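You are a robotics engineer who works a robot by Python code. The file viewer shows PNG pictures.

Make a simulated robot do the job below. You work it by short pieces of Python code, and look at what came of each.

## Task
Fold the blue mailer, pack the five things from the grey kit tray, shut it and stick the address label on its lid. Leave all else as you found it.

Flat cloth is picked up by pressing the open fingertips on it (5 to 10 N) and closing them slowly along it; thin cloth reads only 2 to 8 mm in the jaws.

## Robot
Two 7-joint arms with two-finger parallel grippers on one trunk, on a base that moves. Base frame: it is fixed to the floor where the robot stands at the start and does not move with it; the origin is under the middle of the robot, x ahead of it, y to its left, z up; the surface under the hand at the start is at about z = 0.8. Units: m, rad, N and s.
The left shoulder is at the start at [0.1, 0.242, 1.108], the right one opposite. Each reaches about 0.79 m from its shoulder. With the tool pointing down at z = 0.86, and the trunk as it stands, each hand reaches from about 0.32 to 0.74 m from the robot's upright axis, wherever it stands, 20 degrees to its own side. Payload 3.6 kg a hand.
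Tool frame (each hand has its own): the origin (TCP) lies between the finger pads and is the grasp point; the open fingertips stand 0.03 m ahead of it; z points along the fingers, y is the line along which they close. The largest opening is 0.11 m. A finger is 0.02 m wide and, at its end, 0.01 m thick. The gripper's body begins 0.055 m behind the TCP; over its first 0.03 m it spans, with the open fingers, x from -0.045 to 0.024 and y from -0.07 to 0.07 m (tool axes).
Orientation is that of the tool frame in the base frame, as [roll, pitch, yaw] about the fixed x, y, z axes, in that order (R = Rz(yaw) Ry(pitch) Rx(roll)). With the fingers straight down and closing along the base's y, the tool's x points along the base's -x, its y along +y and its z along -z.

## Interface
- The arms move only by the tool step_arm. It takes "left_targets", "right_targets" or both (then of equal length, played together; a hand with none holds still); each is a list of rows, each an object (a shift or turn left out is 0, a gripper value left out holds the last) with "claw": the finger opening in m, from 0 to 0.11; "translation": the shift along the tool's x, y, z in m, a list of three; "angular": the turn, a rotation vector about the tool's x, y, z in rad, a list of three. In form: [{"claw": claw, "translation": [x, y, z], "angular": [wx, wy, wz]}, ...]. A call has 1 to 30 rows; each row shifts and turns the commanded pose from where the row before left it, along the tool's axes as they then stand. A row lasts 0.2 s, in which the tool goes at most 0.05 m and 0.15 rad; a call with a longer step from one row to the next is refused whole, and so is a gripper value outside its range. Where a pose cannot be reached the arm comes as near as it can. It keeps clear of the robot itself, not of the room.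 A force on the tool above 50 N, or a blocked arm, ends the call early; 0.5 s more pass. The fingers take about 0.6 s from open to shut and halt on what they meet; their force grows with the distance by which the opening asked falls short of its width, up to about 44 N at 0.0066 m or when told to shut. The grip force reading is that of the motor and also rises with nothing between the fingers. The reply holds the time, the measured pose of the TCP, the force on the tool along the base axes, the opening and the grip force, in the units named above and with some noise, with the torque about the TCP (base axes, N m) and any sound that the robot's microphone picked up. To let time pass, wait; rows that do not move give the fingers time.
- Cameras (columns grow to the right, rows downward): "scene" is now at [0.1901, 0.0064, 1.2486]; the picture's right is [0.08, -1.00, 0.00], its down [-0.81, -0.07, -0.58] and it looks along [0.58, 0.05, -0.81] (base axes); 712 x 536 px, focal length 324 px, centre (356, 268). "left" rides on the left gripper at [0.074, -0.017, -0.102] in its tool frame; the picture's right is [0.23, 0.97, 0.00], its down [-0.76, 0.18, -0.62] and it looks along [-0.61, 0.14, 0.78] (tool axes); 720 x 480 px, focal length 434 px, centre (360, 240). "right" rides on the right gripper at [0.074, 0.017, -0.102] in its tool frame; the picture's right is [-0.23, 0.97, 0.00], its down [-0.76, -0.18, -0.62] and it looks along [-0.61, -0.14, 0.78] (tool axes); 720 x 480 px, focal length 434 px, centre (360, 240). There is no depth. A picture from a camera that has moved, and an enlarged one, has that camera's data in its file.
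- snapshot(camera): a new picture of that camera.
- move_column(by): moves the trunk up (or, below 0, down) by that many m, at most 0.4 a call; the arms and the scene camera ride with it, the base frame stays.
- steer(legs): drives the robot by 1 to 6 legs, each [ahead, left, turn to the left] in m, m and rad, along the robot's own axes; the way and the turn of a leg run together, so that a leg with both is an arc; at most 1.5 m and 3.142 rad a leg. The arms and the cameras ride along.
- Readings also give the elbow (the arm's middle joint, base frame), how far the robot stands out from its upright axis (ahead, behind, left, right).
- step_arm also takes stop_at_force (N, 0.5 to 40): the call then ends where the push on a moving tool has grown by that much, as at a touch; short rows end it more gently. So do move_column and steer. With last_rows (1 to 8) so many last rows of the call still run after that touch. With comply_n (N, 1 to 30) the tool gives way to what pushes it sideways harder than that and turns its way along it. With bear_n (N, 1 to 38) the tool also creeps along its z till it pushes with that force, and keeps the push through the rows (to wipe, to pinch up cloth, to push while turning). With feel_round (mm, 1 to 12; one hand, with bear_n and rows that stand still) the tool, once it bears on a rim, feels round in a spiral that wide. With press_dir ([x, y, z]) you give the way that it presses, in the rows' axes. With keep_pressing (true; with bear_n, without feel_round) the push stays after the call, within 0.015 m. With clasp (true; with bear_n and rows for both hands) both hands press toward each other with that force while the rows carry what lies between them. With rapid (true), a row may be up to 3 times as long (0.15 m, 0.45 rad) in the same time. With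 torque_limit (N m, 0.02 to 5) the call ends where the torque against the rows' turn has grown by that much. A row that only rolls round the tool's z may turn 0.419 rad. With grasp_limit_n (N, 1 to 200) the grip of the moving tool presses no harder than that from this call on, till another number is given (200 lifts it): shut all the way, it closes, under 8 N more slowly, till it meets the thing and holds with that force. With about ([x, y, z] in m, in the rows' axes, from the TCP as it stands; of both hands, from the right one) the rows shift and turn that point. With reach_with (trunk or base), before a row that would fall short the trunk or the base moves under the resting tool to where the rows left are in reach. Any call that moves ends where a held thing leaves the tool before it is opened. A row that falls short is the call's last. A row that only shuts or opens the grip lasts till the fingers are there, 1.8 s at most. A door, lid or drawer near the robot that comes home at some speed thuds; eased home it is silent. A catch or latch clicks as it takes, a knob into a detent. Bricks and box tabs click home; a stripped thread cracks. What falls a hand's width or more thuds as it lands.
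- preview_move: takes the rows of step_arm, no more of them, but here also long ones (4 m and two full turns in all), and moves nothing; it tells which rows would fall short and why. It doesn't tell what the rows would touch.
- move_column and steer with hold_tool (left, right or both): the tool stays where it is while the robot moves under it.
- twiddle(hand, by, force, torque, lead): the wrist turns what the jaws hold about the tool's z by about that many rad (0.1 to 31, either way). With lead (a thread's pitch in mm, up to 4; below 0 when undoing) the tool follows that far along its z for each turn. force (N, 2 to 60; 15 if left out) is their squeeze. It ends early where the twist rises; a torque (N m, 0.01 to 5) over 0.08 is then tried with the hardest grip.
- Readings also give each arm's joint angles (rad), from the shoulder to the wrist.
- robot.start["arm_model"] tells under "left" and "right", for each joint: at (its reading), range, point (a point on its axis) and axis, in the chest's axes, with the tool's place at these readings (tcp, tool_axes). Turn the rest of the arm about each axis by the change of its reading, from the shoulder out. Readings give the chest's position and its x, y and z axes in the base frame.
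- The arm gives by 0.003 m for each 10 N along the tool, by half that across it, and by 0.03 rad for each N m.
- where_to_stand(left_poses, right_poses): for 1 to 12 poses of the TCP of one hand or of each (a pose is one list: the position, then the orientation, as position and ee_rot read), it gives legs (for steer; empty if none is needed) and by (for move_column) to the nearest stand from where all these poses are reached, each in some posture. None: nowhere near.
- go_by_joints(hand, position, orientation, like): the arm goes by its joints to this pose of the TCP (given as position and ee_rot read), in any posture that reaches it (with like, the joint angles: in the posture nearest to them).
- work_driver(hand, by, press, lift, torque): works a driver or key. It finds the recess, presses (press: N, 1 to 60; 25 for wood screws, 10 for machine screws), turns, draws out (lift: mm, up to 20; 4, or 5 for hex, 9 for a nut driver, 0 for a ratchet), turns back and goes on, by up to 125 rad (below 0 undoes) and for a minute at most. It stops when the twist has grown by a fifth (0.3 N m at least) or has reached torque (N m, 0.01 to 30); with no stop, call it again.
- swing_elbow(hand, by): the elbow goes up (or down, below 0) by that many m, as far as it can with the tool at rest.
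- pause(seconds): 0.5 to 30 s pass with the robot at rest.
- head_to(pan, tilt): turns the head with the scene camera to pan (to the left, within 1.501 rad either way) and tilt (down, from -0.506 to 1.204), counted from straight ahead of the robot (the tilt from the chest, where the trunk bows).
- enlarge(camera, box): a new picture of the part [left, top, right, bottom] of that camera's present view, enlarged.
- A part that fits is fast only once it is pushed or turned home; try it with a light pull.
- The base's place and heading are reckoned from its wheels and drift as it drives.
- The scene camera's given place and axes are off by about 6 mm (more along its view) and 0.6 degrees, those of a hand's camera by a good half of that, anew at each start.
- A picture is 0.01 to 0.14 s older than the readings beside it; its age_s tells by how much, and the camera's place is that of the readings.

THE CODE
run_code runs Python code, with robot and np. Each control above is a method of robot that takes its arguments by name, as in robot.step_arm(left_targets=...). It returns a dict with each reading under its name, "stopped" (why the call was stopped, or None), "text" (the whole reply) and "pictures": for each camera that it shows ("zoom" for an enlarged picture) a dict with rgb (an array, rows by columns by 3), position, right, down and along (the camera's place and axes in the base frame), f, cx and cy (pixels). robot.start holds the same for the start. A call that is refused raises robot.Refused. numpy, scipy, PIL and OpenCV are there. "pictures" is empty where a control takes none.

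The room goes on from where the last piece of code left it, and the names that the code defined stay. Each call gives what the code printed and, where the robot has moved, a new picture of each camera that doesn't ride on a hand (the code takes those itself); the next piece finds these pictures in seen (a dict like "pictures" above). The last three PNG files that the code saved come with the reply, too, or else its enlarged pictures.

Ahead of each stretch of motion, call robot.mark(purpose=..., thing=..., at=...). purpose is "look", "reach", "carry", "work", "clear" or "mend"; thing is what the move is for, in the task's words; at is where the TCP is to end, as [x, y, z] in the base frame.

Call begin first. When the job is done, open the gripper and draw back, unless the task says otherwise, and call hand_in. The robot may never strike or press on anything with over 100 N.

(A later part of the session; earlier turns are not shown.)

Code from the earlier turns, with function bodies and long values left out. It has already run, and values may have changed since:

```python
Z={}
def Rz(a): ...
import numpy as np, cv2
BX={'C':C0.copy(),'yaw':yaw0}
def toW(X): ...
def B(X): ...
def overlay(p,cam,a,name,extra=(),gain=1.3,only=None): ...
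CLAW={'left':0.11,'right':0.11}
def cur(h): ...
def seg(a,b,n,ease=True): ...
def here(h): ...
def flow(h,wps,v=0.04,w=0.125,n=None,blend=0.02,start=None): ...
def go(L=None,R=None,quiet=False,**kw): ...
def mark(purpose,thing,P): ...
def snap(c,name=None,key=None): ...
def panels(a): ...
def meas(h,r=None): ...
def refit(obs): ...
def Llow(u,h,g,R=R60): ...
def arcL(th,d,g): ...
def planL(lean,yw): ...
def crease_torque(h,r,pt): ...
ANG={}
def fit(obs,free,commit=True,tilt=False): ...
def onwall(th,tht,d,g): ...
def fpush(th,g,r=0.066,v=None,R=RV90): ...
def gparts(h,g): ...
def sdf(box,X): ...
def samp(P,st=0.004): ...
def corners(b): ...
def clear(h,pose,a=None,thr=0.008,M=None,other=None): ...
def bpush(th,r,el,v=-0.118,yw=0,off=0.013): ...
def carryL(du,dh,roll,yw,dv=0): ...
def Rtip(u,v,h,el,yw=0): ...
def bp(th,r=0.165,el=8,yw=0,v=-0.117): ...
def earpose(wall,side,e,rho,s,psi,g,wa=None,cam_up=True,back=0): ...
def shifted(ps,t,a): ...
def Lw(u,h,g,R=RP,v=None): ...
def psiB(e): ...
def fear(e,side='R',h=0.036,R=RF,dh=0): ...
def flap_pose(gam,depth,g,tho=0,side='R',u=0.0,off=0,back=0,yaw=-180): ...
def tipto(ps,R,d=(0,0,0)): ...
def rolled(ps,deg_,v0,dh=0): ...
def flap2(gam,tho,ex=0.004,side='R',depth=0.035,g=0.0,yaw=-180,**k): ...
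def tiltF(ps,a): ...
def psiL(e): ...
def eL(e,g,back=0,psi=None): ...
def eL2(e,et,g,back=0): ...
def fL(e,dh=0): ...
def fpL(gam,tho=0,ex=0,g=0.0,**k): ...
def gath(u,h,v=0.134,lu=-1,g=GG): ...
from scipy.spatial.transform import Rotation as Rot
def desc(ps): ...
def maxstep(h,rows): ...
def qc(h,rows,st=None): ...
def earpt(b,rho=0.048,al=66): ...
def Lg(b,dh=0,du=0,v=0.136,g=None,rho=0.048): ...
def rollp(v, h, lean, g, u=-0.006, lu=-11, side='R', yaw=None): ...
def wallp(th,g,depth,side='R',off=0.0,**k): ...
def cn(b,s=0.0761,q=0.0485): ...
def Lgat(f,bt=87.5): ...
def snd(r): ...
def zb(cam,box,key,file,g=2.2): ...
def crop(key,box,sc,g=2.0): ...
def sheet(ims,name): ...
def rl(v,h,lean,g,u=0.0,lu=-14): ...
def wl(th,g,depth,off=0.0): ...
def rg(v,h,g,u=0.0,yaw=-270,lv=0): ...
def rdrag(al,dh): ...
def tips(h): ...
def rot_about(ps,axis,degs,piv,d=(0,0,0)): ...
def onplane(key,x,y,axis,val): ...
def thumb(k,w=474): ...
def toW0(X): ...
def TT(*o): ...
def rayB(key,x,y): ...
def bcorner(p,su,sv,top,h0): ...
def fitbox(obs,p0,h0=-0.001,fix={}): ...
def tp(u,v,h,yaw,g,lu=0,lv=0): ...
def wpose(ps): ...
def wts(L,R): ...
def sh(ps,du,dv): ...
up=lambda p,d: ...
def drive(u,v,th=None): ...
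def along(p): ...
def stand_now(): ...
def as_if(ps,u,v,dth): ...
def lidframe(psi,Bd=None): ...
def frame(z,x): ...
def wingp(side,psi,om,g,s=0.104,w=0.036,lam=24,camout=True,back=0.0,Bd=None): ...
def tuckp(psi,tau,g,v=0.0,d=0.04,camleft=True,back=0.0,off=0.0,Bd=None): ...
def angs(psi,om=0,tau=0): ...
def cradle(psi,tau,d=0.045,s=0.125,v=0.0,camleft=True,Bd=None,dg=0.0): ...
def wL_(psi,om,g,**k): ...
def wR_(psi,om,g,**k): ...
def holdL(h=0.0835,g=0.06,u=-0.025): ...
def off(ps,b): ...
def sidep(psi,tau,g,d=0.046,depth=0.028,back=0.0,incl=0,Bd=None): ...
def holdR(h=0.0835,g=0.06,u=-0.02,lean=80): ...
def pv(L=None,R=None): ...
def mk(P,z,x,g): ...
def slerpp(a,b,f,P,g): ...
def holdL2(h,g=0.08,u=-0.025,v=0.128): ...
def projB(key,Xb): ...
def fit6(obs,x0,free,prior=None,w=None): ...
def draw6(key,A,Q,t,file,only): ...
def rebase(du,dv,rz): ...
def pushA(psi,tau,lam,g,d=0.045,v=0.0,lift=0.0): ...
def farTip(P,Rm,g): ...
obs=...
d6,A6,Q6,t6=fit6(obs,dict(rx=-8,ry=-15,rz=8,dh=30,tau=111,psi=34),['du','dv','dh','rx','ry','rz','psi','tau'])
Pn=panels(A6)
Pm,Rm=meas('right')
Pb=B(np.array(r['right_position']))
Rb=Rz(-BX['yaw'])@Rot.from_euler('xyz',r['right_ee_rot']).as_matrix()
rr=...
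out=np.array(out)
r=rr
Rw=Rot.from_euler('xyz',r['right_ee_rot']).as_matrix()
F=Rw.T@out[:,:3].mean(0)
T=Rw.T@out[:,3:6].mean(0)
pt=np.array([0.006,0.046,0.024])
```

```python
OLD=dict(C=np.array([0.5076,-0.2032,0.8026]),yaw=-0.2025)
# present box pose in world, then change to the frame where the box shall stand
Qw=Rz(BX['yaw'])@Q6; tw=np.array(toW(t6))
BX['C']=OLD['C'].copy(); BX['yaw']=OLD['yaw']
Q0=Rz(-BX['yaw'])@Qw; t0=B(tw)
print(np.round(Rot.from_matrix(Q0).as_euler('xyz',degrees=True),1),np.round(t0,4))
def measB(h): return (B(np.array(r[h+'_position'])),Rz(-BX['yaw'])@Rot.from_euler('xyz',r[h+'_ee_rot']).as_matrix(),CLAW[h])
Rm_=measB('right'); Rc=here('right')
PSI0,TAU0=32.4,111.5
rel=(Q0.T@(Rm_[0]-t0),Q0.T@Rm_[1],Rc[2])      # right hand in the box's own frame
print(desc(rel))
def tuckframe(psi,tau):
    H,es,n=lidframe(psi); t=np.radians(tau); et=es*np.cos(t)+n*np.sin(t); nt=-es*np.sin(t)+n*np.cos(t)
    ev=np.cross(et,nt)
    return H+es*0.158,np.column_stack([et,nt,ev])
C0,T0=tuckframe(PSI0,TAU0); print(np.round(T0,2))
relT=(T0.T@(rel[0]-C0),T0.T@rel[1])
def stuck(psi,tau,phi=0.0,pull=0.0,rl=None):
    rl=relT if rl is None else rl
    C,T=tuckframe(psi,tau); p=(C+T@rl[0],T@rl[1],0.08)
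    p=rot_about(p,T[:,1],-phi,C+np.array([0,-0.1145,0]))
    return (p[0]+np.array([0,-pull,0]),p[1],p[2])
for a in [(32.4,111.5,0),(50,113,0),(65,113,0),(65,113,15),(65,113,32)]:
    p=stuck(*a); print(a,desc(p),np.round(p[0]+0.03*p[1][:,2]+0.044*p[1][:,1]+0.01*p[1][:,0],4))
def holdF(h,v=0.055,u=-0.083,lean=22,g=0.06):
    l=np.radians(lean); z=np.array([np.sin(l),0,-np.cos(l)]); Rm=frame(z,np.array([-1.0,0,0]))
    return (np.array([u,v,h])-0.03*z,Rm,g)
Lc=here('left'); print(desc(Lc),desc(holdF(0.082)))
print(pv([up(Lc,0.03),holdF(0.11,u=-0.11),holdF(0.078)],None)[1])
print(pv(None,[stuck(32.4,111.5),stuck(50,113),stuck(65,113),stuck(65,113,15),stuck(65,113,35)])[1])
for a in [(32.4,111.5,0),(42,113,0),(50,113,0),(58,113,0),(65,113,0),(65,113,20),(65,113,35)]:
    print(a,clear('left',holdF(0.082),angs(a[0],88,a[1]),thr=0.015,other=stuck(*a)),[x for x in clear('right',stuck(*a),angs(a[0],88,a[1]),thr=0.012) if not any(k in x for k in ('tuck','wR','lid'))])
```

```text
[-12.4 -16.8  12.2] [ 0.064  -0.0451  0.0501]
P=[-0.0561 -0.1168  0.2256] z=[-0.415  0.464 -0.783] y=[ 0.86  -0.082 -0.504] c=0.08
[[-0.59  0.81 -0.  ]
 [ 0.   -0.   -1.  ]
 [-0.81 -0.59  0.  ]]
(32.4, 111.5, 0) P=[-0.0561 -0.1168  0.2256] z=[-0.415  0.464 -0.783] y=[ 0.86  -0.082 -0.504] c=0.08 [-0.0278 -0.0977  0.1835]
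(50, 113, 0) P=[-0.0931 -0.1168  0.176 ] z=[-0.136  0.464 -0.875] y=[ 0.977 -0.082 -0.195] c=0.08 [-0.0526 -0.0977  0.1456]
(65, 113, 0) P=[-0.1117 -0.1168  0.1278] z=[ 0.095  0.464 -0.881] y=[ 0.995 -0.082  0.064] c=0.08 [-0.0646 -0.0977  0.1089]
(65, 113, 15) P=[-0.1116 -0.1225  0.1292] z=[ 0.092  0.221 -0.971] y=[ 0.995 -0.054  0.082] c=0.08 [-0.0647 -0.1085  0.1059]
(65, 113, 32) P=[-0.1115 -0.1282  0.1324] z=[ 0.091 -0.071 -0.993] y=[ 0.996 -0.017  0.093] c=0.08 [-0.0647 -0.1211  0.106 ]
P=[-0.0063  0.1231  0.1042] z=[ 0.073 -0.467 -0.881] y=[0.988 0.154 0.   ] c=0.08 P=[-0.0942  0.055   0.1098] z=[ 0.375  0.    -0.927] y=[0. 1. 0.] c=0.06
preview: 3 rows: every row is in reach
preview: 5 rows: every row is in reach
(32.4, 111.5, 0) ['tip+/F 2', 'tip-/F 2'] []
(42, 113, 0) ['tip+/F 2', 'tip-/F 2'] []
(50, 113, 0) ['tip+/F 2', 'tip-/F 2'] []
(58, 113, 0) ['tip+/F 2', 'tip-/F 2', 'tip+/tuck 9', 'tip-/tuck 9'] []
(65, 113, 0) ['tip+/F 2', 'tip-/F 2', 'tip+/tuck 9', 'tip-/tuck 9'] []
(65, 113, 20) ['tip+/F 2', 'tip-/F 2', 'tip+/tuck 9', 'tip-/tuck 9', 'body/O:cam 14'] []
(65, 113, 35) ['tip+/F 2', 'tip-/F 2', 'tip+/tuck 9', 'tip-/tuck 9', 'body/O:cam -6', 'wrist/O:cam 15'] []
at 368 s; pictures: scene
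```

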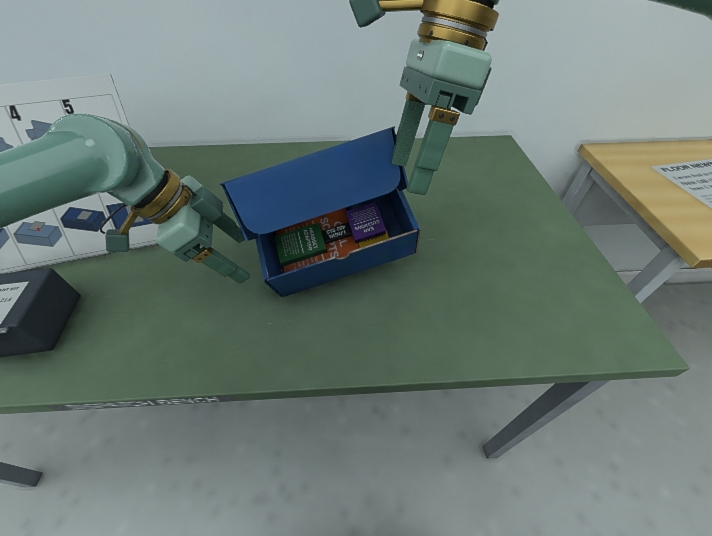

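```python
def holdF(h,v=0.06,u=-0.083,lean=25,g=0.07):
    l=np.radians(lean); z=np.array([np.sin(l),0,-np.cos(l)]); Rm=frame(z,np.array([-1.0,0,0]))
    return (np.array([u,v,h])-0.03*z,Rm,g)
for ph in (20,25,30): print(ph,clear('left',holdF(0.082),angs(65,88,113),thr=0.02,other=stuck(65,113,ph)))
preF=holdF(0.108,u=-0.105)
la=slerpp(Lc,preF,0.2,(-0.045,0.150,0.135),0.08); lb=slerpp(Lc,preF,0.7,(-0.115,0.125,0.145),0.075)
rowsL=flow('left',[la,lb,preF],v=0.035,w=0.13)
N=len(rowsL)+3; print(N)
rv0=Rot.from_matrix(Q0).as_rotvec(); crn=np.array([[a,b,0.0] for a in (-0.0826,0.0826) for b in (-0.1229,0.1229)])
dP=Rc[0]-Rm_[0]; dR=Rot.from_matrix(Rc[1]@Rm_[1].T).as_rotvec()
rowsR=[]; Ms=[]
for i in range(1,N+1):
    s=np.clip((i-1)/(N-1),0,1); s=s*s*(3-2*s)
    Q=Rot.from_rotvec(rv0*(1-s)).as_matrix(); t=t0*(1-s); t[2]=-(crn@Q.T)[:,2].min()+0.0012*(1-s)
    Ms.append((Q,t)); rowsR.append((Q@rel[0]+t+dP*(1-s),Rot.from_rotvec(dR*(1-s)).as_matrix()@Q@rel[1],0.08))
rowsL=qc('left',rowsL+[rowsL[-1]]*3)
print(pv(rowsL,rowsR)[1],maxstep('right',rowsR))
A=angs(32.4,88,111.5)
for i in range(N):
    cl=clear('left',rowsL[i],A,thr=0.012,M=Ms[i],other=rowsR[i]); cl2=clear('left',rowsL[max(i-1,0)],A,thr=0.008,M=Ms[i])
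    print(i,cl,cl2)
```

```text
20 ['tip+/F 2', 'tip-/F 2', 'tip+/FL 14', 'tip+/tuck 9', 'tip-/tuck 9', 'tip+/wL 14', 'tip+/oL 18', 'tip+/iL 12', 'body/O:cam 20']
25 ['tip+/F 2', 'tip-/F 2', 'tip+/FL 14', 'tip+/tuck 9', 'tip-/tuck 9', 'tip+/wL 14', 'tip+/oL 18', 'tip+/iL 12', 'body/O:cam 13']
30 ['tip+/F 2', 'tip-/F 2', 'tip+/FL 14', 'tip+/tuck 9', 'tip-/tuck 9', 'tip+/wL 14', 'tip+/oL 18', 'tip+/iL 12', 'body/O:cam 6']
16
preview: 16 rows: every row is in reach [0.005 0.042]
0 [] []
1 [] []
2 [] []
3 [] []
4 [] []
5 [] []
6 [] []
7 [] []
8 [] []
9 [] []
10 [] []
11 [] []
12 [] []
13 [] []
14 [] []
15 [] []
at 368 s; pictures: scene
```

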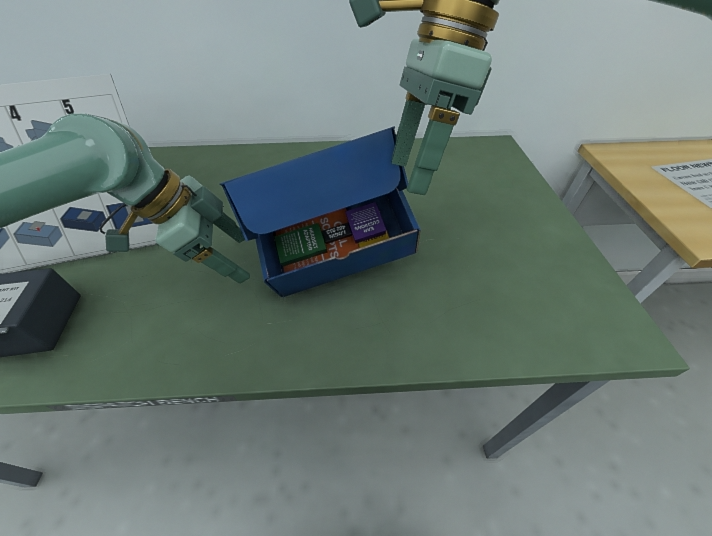

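```python
mark('mend','mailer',rowsR[-1][0])
r=go(rowsL,rowsR); snd(r)
print(r['left_wrist_force'],r['right_wrist_force'],r['right_torque'])
ANG.update(lid=31.8,tuck=111.5)
snap('right','r.png','r'); snap('left','l.png','l')
zb('scene',[150,120,450,346],'zs','zs.png',1.6)
overlay(Z['l'],'left',ANG,'lo.png',only=['F','tuck','oL','iL','oR','iR'])
```

```text
t 371.6 stopped: None
  left B [-0.1191  0.0596  0.1329] F [ 0.1  0.  -0.2] gap 0.0699 gf 0.0 q [ 2.    0.58 -1.78  2.3   1.76 -1.78  2.35]
  right B [-0.0572 -0.1175  0.2232] F [0.7 0.1 0.8] gap 0.0801 gf 0.2 q [ 1.96  0.46 -1.64  1.33 -1.35  1.88 -1.14]
   stops so far : 3, the hardest at 68 N
   left err mm [-1.4 -0.4 -2.3] deg [ 0.1  0.2 -0.2]
   right err mm [-1.  -0.7 -2.4] deg [0.9 0.5 0.5]
[0.1, 0.0, -0.2] [0.7, 0.0, 0.8] [0.14, 0.11, -0.18]
at 372 s; pictures: scene, l.png, zs.png, lo.png
```

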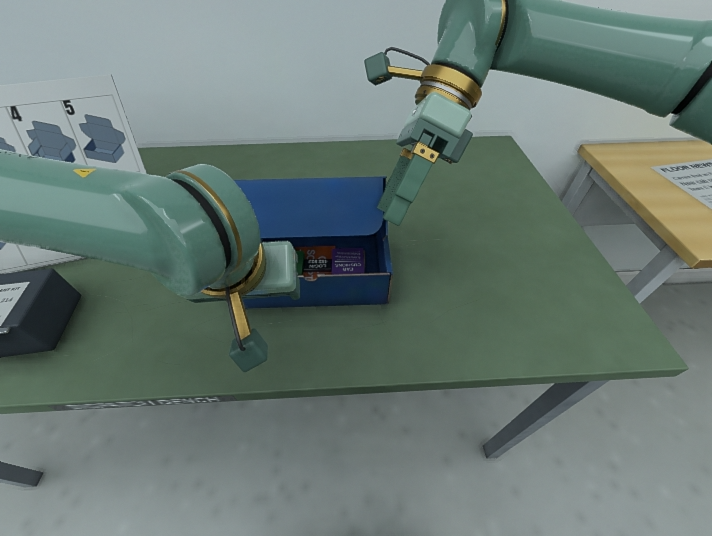

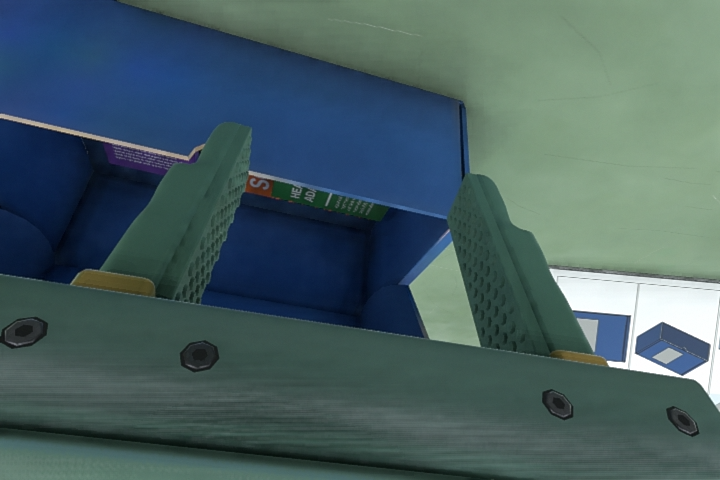

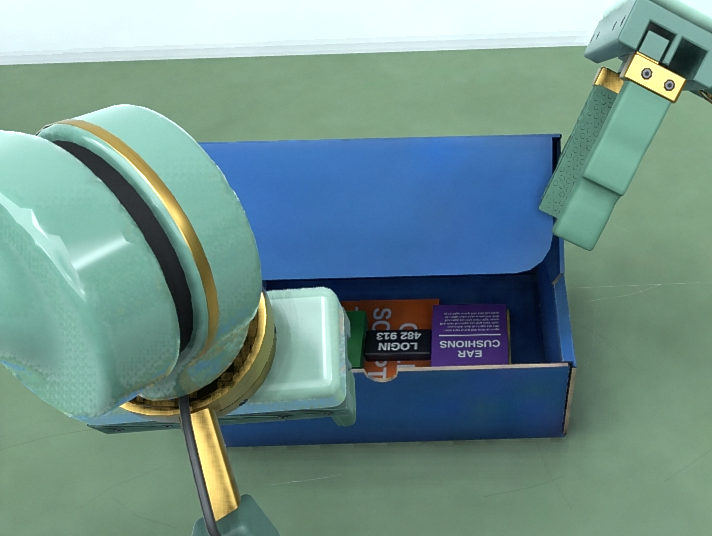

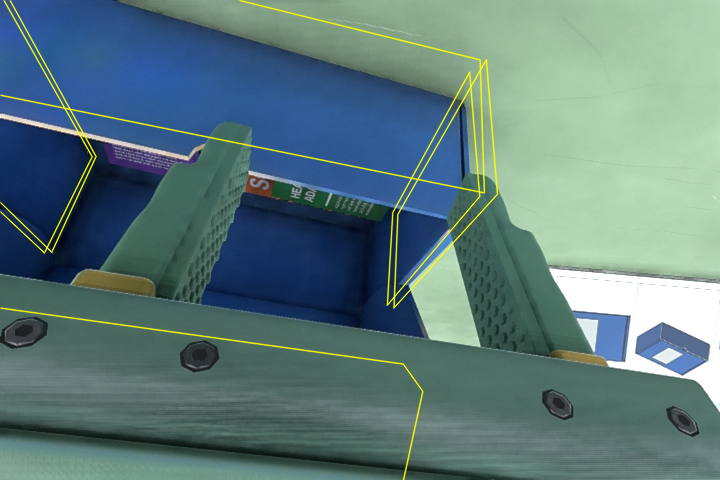

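```python
zb('right',[430,70,640,210],'zr','zr.png',1.8)
zb('scene',[340,165,430,233],'zs2','zs2.png',1.5)
obs=[('zs',566,365,'F',2),('zs',562,436,'F',3),('zs',575,365,'oR',2),('zs',558,135,'lid',2),('l',459,101,'F',0),('l',456,219,'F',1)]
from PIL import Image
Image.fromarray(Z['r']['rgb']).save('r.png')
d6,A6,Q6,t6=fit6(obs,dict(tau=111,psi=34),['du','dv','dh','rx','ry','rz','psi'])
d6,A6,Q6,t6=fit6(obs,dict(tau=111,psi=34),['du','dv','rz','psi'])
draw6('zs',A6,Q6,t6,'o1.png',['F','lid','tuck','wR','oR'])
draw6('l',A6,Q6,t6,'o2.png',['F','oL','iL','iR','wL'])
draw6('zr',A6,Q6,t6,'o3.png',['lid','tuck','wR'])
```

```text
{'du': 26.2, 'dv': -3.5, 'dh': 2.1, 'rx': -0.2, 'ry': -1.6, 'rz': -2.2, 'psi': 37.0}
[[1.0, -0.9], [-2.0, 0.6], [0.2, 0.3], [-0.0, 0.0], [-1.6, -0.4], [1.2, 0.3]]
{'du': 24.8, 'dv': -3.2, 'rz': -2.2, 'psi': 37.3}
[[1.1, -1.4], [-2.0, 1.9], [0.3, -0.3], [0.1, -0.0], [-0.8, -0.9], [0.6, 1.3]]
at 372 s; pictures: o1.png, o2.png, o3.png
```

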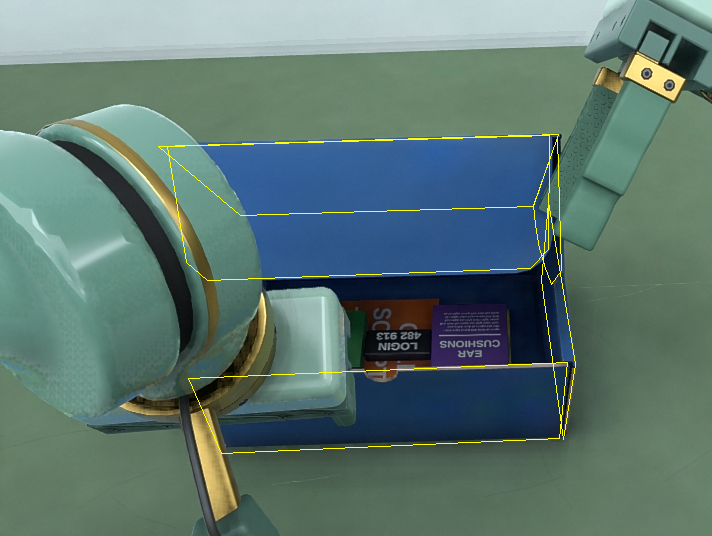

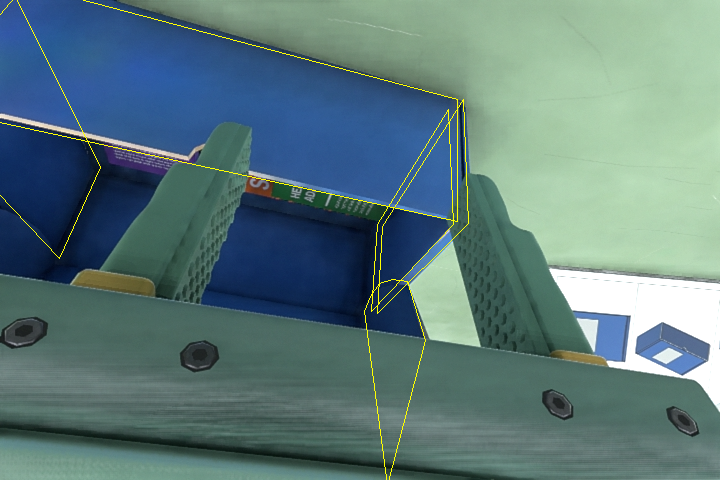

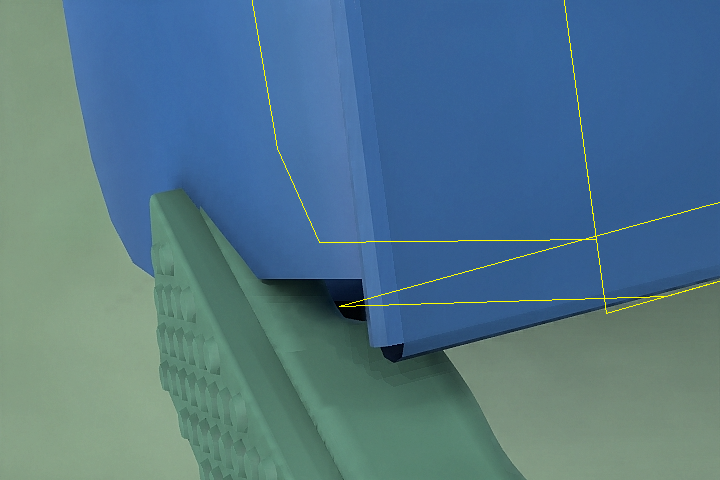

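```python
obs2=obs+[('zr',392,348,'lid',2),('zr',362,279,'tuck',5),('zr',134,264,'tuck',4),('zs',528,272,'tuck',3),('zs',551,245,'tuck',4),('l',409,285,'wL',3) ][:5]
for free in (['du','dv','dh','rx','ry','rz','psi','tau'],['du','dv','rz','psi','tau','B'],['du','dv','rz','psi','tau']):
    d6,A6,Q6,t6=fit6(obs2,dict(du=25,tau=111,psi=36),free)
zb('scene',[300,200,420,320],'zs3','zs3.png',1.8)
zb('left',[330,60,570,360],'zl','zl.png',1.8)
```

```text
{'du': 24.1, 'dv': -4.4, 'dh': 7.9, 'rx': -0.9, 'ry': -3.2, 'rz': -2.6, 'psi': 36.7, 'tau': 104.0}
[[1.6, -0.2], [-0.8, 0.1], [0.8, 1.1], [-0.1, -1.8], [-1.6, 0.3], [3.1, 0.7], [-0.6, -0.9], [0.8, -1.3], [0.4, 0.9], [1.7, -0.1], [-0.8, 3.9]]
{'du': 24.5, 'dv': -2.6, 'rz': -2.5, 'psi': 26.4, 'tau': 116.2, 'B': 116.4}
[[0.1, -0.7], [-2.9, 2.7], [-0.7, 0.4], [1.1, -0.2], [0.2, -0.5], [1.5, 1.6], [1.0, 0.0], [2.4, -0.3], [0.7, 1.5], [2.3, 1.0], [-0.2, 5.2]]
{'du': 23.5, 'dv': -3.8, 'rz': -3.1, 'psi': 37.1, 'tau': 95.6}
[[0.7, 1.1], [-2.4, 4.7], [-0.1, 2.3], [0.8, 1.2], [-0.3, -0.3], [1.0, 1.7], [13.2, -1.7], [14.8, -2.0], [0.3, 2.1], [2.9, 0.5], [0.4, 4.7]]
at 372 s; pictures: zs3.png, zl.png
```

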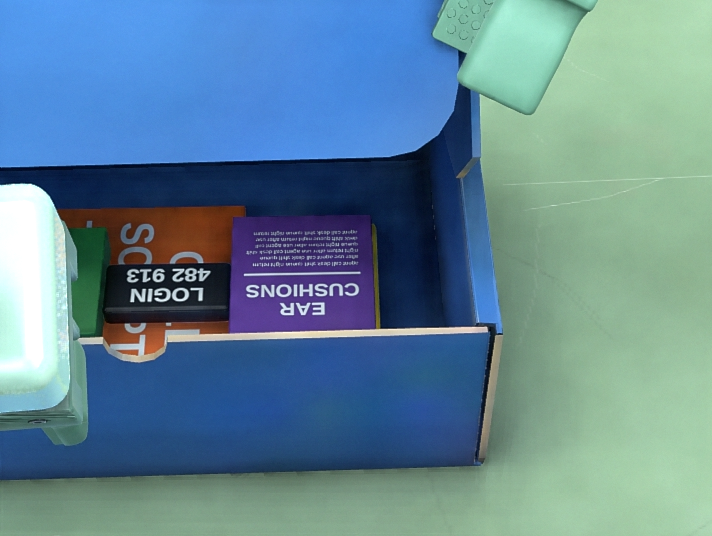

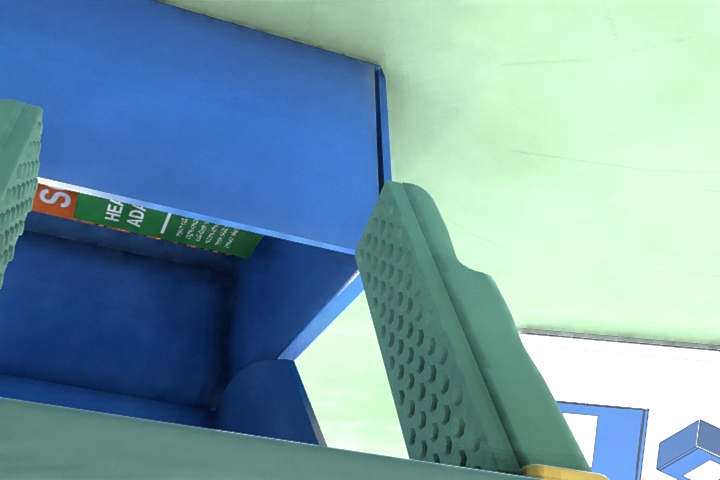

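```python
d6,A6,Q6,t6=fit6(obs2,dict(du=25,tau=111,psi=36),['du','dv','dh','rx','ry','rz','psi','tau'])
Rm_=measB('right')
rel=(Q6.T@(Rm_[0]-t6),Q6.T@Rm_[1],0.08)
C0,T0=tuckframe(d6['psi'],d6['tau']); relT=(T0.T@(rel[0]-C0),T0.T@rel[1])
print(np.round(relT[0],4),np.round(relT[1],3))
rebase(24.3,-3.8,-2.5)
Rc=here('right'); Lc=here('left')
tgt=stuck(42,110); print(desc(Rc),desc(tgt))
def holdF(h,v=0.063,u=-0.083,lean=25,g=0.07):
    l=np.radians(lean); z=np.array([np.sin(l),0,-np.cos(l)]); Rm=frame(z,np.array([-1.0,0,0]))
    return (np.array([u,v,h])-0.03*z,Rm,g)
rowsR=seg(Rc,tgt,6)+[tgt]*2
rowsL=flow('left',[holdF(0.098,u=-0.088),holdF(0.087)],n=5)+[holdF(0.083),holdF(0.0805),holdF(0.078)]
ok,t=pv(rowsL,rowsR); print(t)
print([clear('left',p,angs(42,88,108),thr=0.008,other=q) for p,q in zip(rowsL,rowsR)])
if ok:
    mark('mend','front wall of the mailer',rowsL[-1][0])
    r=go(rowsL,rowsR); snd(r)
    print(r['left_wrist_force'],r['left_torque'],r['right_wrist_force'],r['right_torque'])
    ANG.update(lid=41.4,tuck=110)
    snap('right','r.png','r'); snap('left','l.png','l')
    overlay(Z['l'],'left',ANG,'lo.png',only=['F','tuck','oL','iL','oR','iR','wL'])
    overlay(Z['r'],'right',ANG,'ro.png',only=['F','tuck','lid','wR','oR'])
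```

```text
{'du': 24.1, 'dv': -4.4, 'dh': 7.9, 'rx': -0.9, 'ry': -3.2, 'rz': -2.6, 'psi': 36.7, 'tau': 104.0}
[[1.6, -0.2], [-0.8, 0.1], [0.8, 1.1], [-0.1, -1.8], [-1.6, 0.3], [3.1, 0.7], [-0.6, -0.9], [0.8, -1.3], [0.4, 0.9], [1.7, -0.1], [-0.8, 3.9]]
[ 0.0253 -0.0437  0.1208] [[-0.466 -0.091  0.88 ]
 [-0.025  0.996  0.09 ]
 [-0.884  0.02  -0.466]]
P=[-0.0754 -0.1164  0.2256] z=[-0.435  0.445 -0.783] y=[ 0.862 -0.045 -0.504] c=0.08 P=[-0.0754 -0.1208  0.197 ] z=[-0.333  0.466 -0.82 ] y=[ 0.922 -0.02  -0.387] c=0.08
preview: 8 rows: every row is in reach
[[], [], [], [], ['tip+/F 6', 'tip-/F 6'], ['tip+/F 3', 'tip-/F 3'], ['tip+/F 1', 'tip-/F 1'], ['tip+/F -2', 'tip-/F -2']]
t 373.7 stopped: None
  left B [-0.0956  0.0626  0.1023] F [0.2 0.6 0.7] gap 0.0699 gf 0.0 q [ 1.87  0.6  -1.76  2.13  1.62 -1.69  2.1 ]
  right B [-0.0769 -0.1209  0.1927] F [-1.3  0.4  1.2] gap 0.08 gf 0.2 q [ 1.9   0.53 -1.61  1.46 -1.4   1.7  -1.09]
   stops so far : 3, the hardest at 68 N
   left err mm [ 0.1 -0.4 -2.9] deg [ 0.2  0.4 -0.2]
   right err mm [-1.5 -0.  -4.3] deg [0.7 0.5 0.6]
[0.3, 0.5, 0.7] [0.02, 0.04, 0.0] [-1.2, 0.7, 1.2] [-0.04, 0.14, 0.04]
at 374 s; pictures: scene, l.png, lo.png, ro.png
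```

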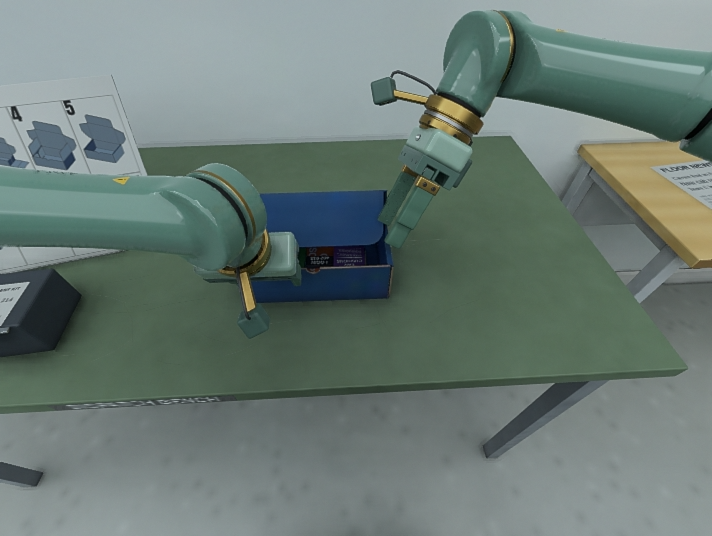

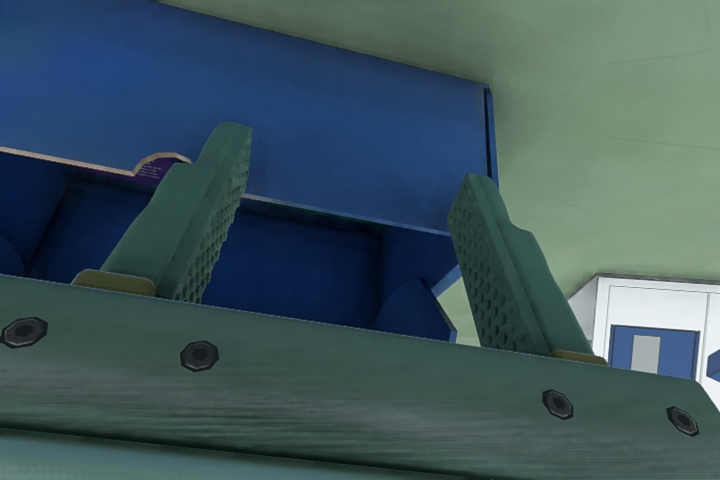

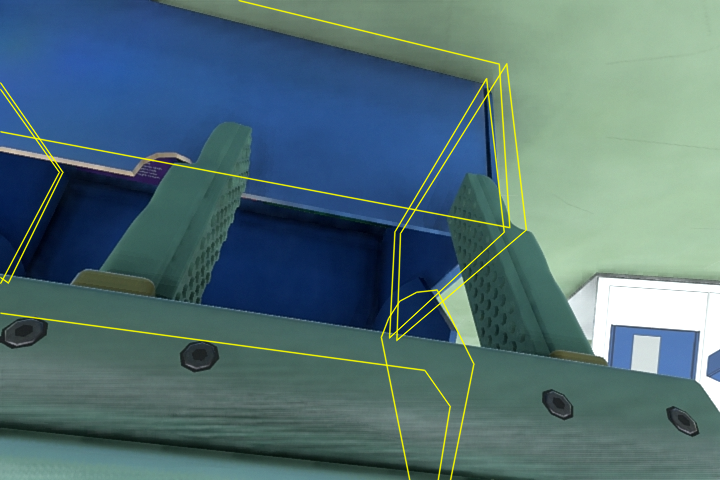

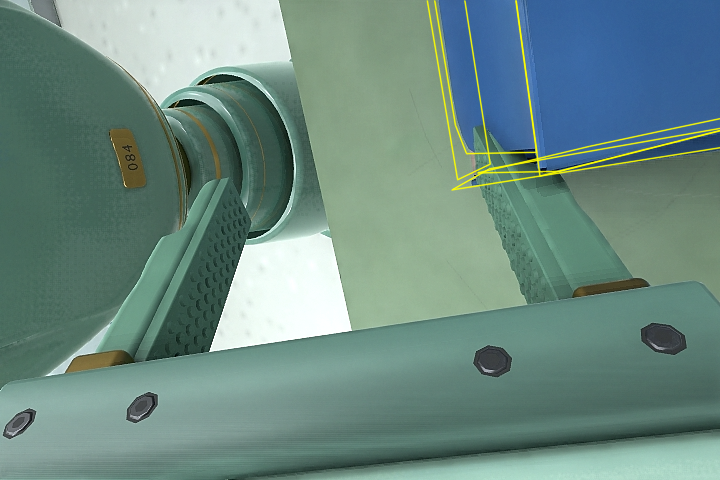

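```python
zb('scene',[240,170,420,306],'zs','zs.png',1.8)
zb('right',[410,60,650,220],'zr','zr.png',1.8)
zb('left',[120,60,560,353],'zl','zl.png',1.8)
```

```text
at 374 s; pictures: zs.png, zr.png, zl.png
```

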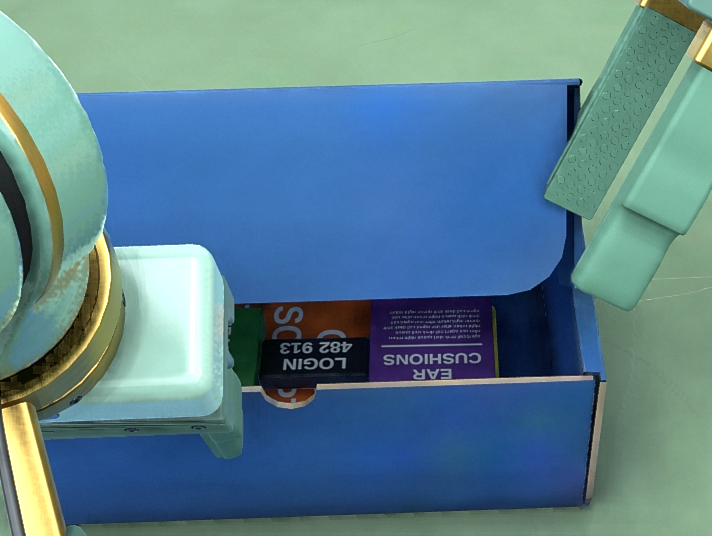

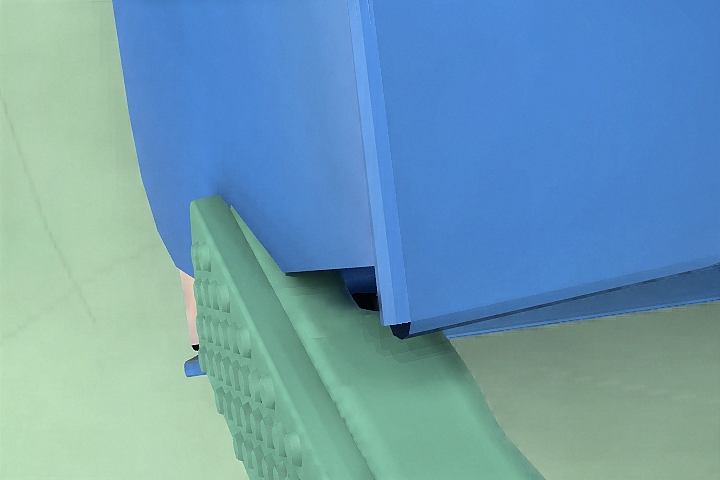

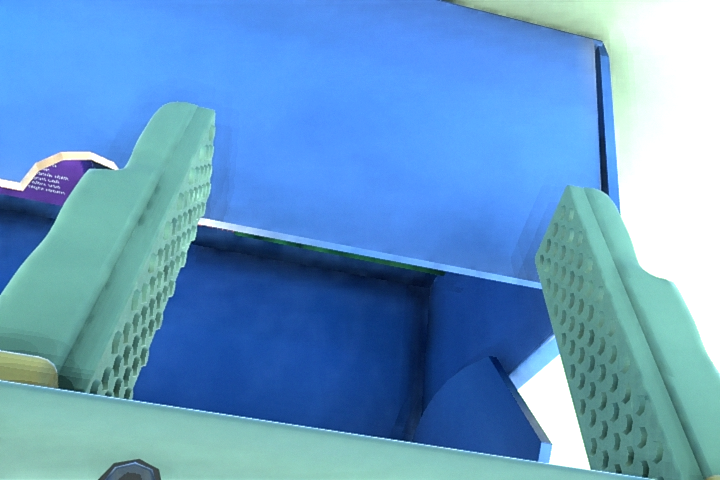

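```python
obs=[('zs',594,378,'F',2),('zs',583,506,'F',3),('zs',605,380,'oR',2),('zs',578,82,'lid',2),('zs',527,291,'tuck',3),('zs',563,253,'tuck',4),
     ('zr',401,326,'lid',2),('zr',187,372,'oR',2),('zl',595,42,'F',0),('zl',546,445,'wL',5)]
d6,A6,Q6,t6=fit6(obs,dict(du=10,tau=108,psi=44),['du','dv','dh','rx','ry','rz','psi','tau'])
d5,A5,Q5,t5=fit6(obs,dict(du=10,tau=108,psi=44),['du','dv','rz','psi','tau','B'])
d5,A5,Q5,t5=fit6(obs,dict(du=10,tau=108,psi=44),['du','dv','rz','psi','tau'])
draw6('zl',A5,Q5,t5,'o2.png',['F','oL','iL','wL','B'])
draw6('zr',A5,Q5,t5,'o3.png',['lid','tuck','wR','oR'])
draw6('zs',A5,Q5,t5,'o1.png',['F','lid','tuck','wR','oR'])
```

```text
{'du': 10.6, 'dv': -3.6, 'dh': 3.6, 'rx': -0.8, 'ry': 0.5, 'rz': -0.5, 'psi': 47.8, 'tau': 110.9}
[[-0.4, -0.2], [-0.7, 0.6], [0.3, 0.1], [-0.0, -0.3], [1.0, -1.3], [-1.4, 2.2], [0.4, 0.1], [0.0, 2.5], [-0.9, 0.4], [2.2, -0.1]]
{'du': 13.4, 'dv': -2.0, 'rz': 0.1, 'psi': 46.1, 'tau': 114.2, 'B': 94.0}
[[-1.0, 1.3], [-2.4, 0.9], [-0.3, 1.5], [1.0, 1.0], [1.2, -1.5], [-1.2, 2.4], [1.8, 1.0], [5.1, 1.4], [-1.0, -0.2], [3.0, 0.5]]
{'du': 12.9, 'dv': -2.3, 'rz': -0.1, 'psi': 46.9, 'tau': 111.9}
[[-0.9, 1.9], [-2.4, 1.6], [-0.3, 2.2], [0.8, 0.7], [1.1, -1.4], [-1.4, 2.4], [4.9, 0.5], [4.2, 1.5], [-0.9, -0.2], [1.2, -0.1]]
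at 374 s; pictures: o2.png, o3.png, o1.png
```

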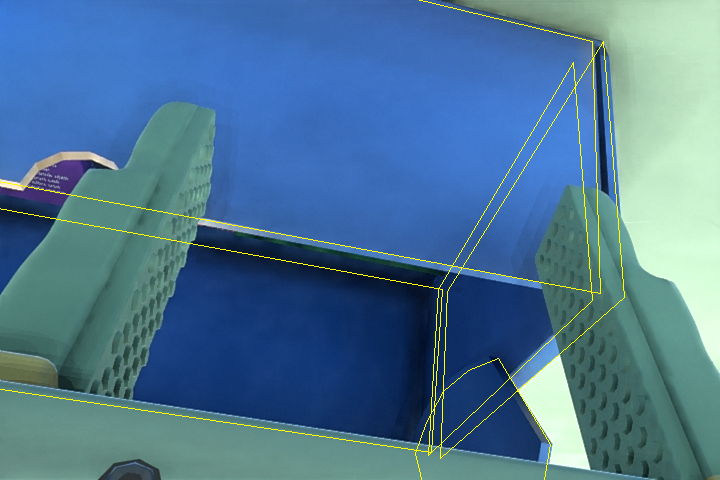

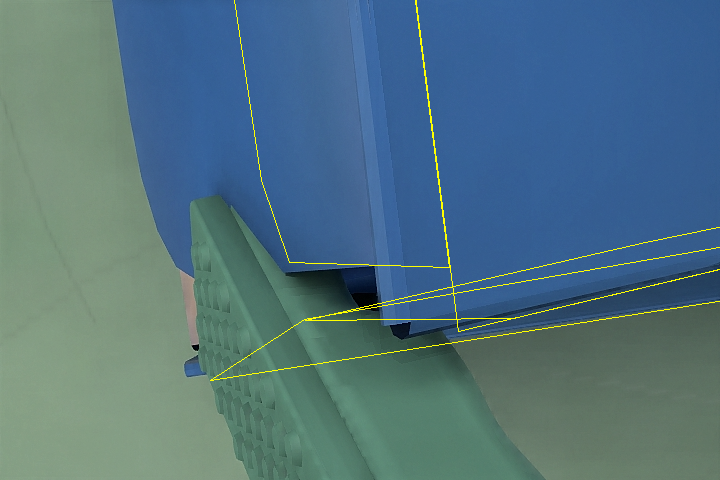

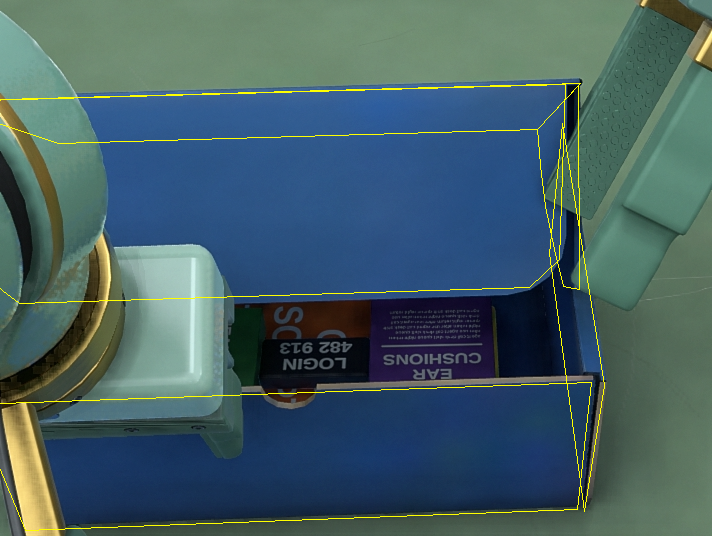

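```python
rebase(12.0,-2.8,-0.5)
Lc=here('left'); print(tips('left'))
rowsL=[holdF(0.087,u=-0.096),holdF(0.092,u=-0.090),holdF(0.090,u=-0.083),holdF(0.085,u=-0.082),holdF(0.0815,u=-0.082),holdF(0.079,u=-0.082)]
mark('mend','front wall of the mailer',rowsL[-1][0])
r=go(rowsL,None); snd(r)
print(r['left_wrist_force'],r['left_torque'],r['right_wrist_force'],r['right_torque'])
ANG.update(lid=46.6,tuck=111)
snap('right','r.png','r'); snap('left','l.png','l')
overlay(Z['l'],'left',ANG,'lo.png',only=['F','tuck','oL','iL','oR','iR','wL'])
zb('scene',[240,170,420,306],'zs','zs.png',1.8)
overlay(Z['zs'],'scene',ANG,'o1.png',only=['F','tuck','lid','oR','iR'])
```

```text
[array([-0.0953,  0.03  ,  0.078 ]), array([-0.0959,  0.1   ,  0.078 ])]
t 375.2 stopped: None
  left B [-0.0956  0.0637  0.1067] F [-2.6  0.6  5.8] gap 0.0699 gf 0.3 q [ 1.87  0.59 -1.75  2.08  1.63 -1.67  2.05]
   stops so far : 3, the hardest at 68 N
   left err mm [-0.9  0.7  0.5] deg [ 0.1  0.2 -0.2]
[-2.4, 1.2, 5.8] [-0.08, -0.03, 0.01] [-0.7, -0.1, 0.9] [-0.07, 0.16, -0.04]
at 375 s; pictures: scene, lo.png, zs.png, o1.png
```

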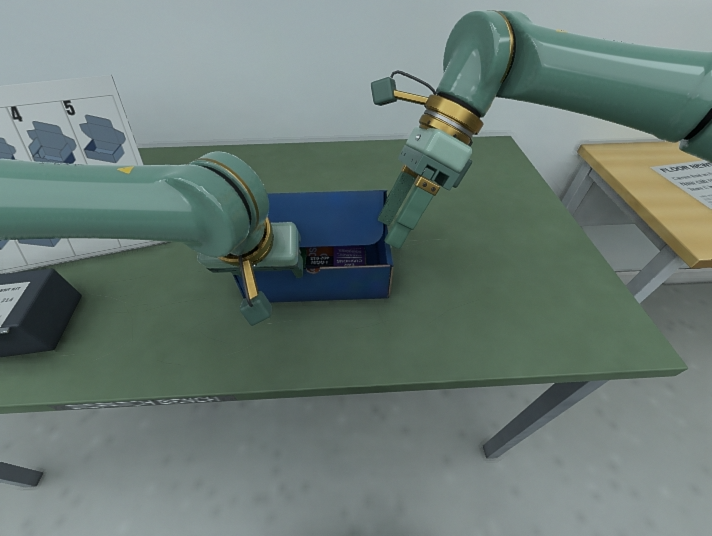

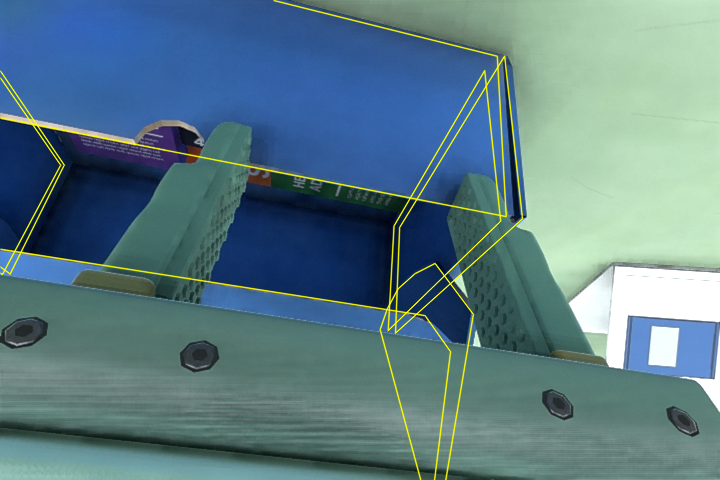

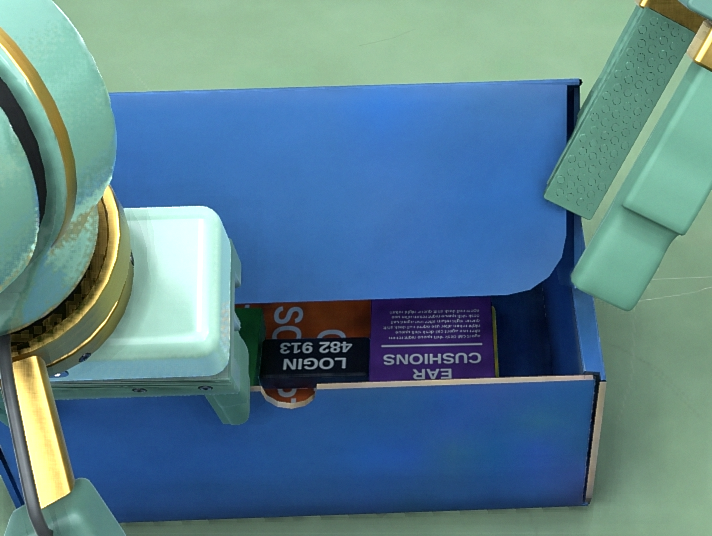

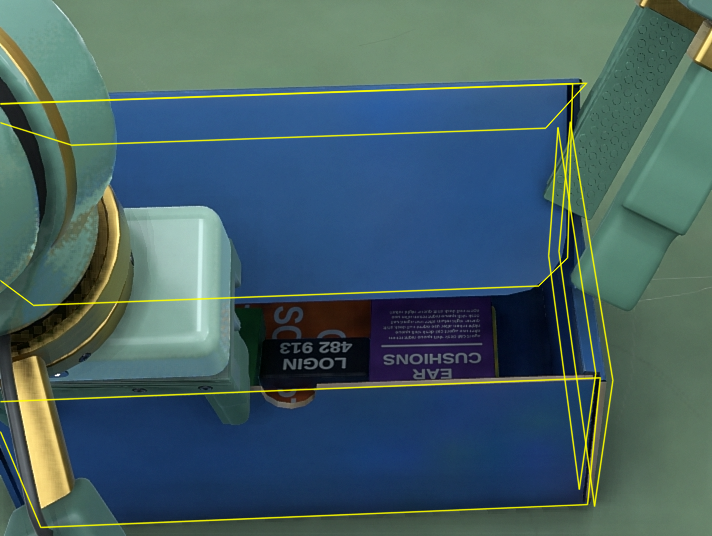

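```python
rebase(0.5,2.0,0.0)
Lc=here('left')
r=go([up(Lc,-0.0012),up(Lc,-0.0025)],None); snd(r); print(r['left_wrist_force'])
Rc=here('right'); Rm_=measB('right'); eR=Rc[0]-Rm_[0]; print(eR)
PS=47.3
H,es,n=lidframe(PS); Cc=H+0.160*es
def down(dpsi,dtau):
    p=(Rm_[0],Rc[1],0.08)
    p=rot_about(p,(0,1,0),-dtau,Cc); p=rot_about(p,(0,1,0),-dpsi,H)
    return (p[0]+eR,p[1],0.08)
rows=[down(a,b) for a,b in [(1,1),(3,2.5),(5.5,4),(8,4.5),(10.5,4.5),(13,4.5),(15.5,4.5),(17.5,4),(18.5,4)]]
print(desc(rows[-1]),desc(stuck(65.8,115)))
ok,t=pv(None,rows); print(t,clear('right',rows[-1],angs(65.8,88,113),thr=0.012,other=here('left')))
if ok and r['left_wrist_force'][2]>8:
    mark('work','lid of the mailer',rows[-1][0])
    r=go(None,rows,stop_at_force=12); snd(r)
    print(r['left_wrist_force'],r['right_wrist_force'],r['right_torque'])
    ANG.update(lid=65.2,tuck=112)
    snap('left','l.png','l'); zb('right',[410,60,650,220],'zr','zr.png',1.8); zb('scene',[240,180,420,316],'zs','zs.png',1.8)
```

```text
t 375.7 stopped: None
  left B [-0.0946  0.0615  0.107 ] F [ 0.2  1.  10.1] gap 0.0699 gf 0.0 q [ 1.87  0.59 -1.75  2.09  1.62 -1.67  2.05]
   stops so far : 3, the hardest at 68 N
   left err mm [0.5 0.5 3.3] deg [ 0.1 -0.1 -0.2]
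[0.4, 0.9, 10.1]
[0.0016 0.0013 0.0034]
P=[-0.1127 -0.1208  0.1341] z=[ 0.002  0.463 -0.886] y=[ 1.    -0.012 -0.004] c=0.08 P=[-0.1067 -0.1208  0.1203] z=[ 0.103  0.466 -0.879] y=[ 0.994 -0.02   0.105] c=0.08
preview: 9 rows: every row is in reach ['tip+/lid 5', 'fing+/lid 2', 'tip+/tuck -3', 'fing+/tuck 6', 'tip+/wR 0', 'fing+/wR 1']
t 379.1 stopped: None
  right B [-0.1144 -0.1214  0.1301] F [ 0.5 -4.2  0.5] gap 0.0802 gf 0.1 q [ 1.81  0.7  -1.63  1.91 -1.71  1.25 -0.75]
   stops so far : 3, the hardest at 68 N
   right err mm [-1.7 -0.6 -4. ] deg [1.1 0.7 0.4]
[0.1, 3.2, 9.7] [-0.6, -4.2, 0.5] [0.0, 0.22, -0.2]
at 379 s; pictures: scene, l.png, zr.png, zs.png
```

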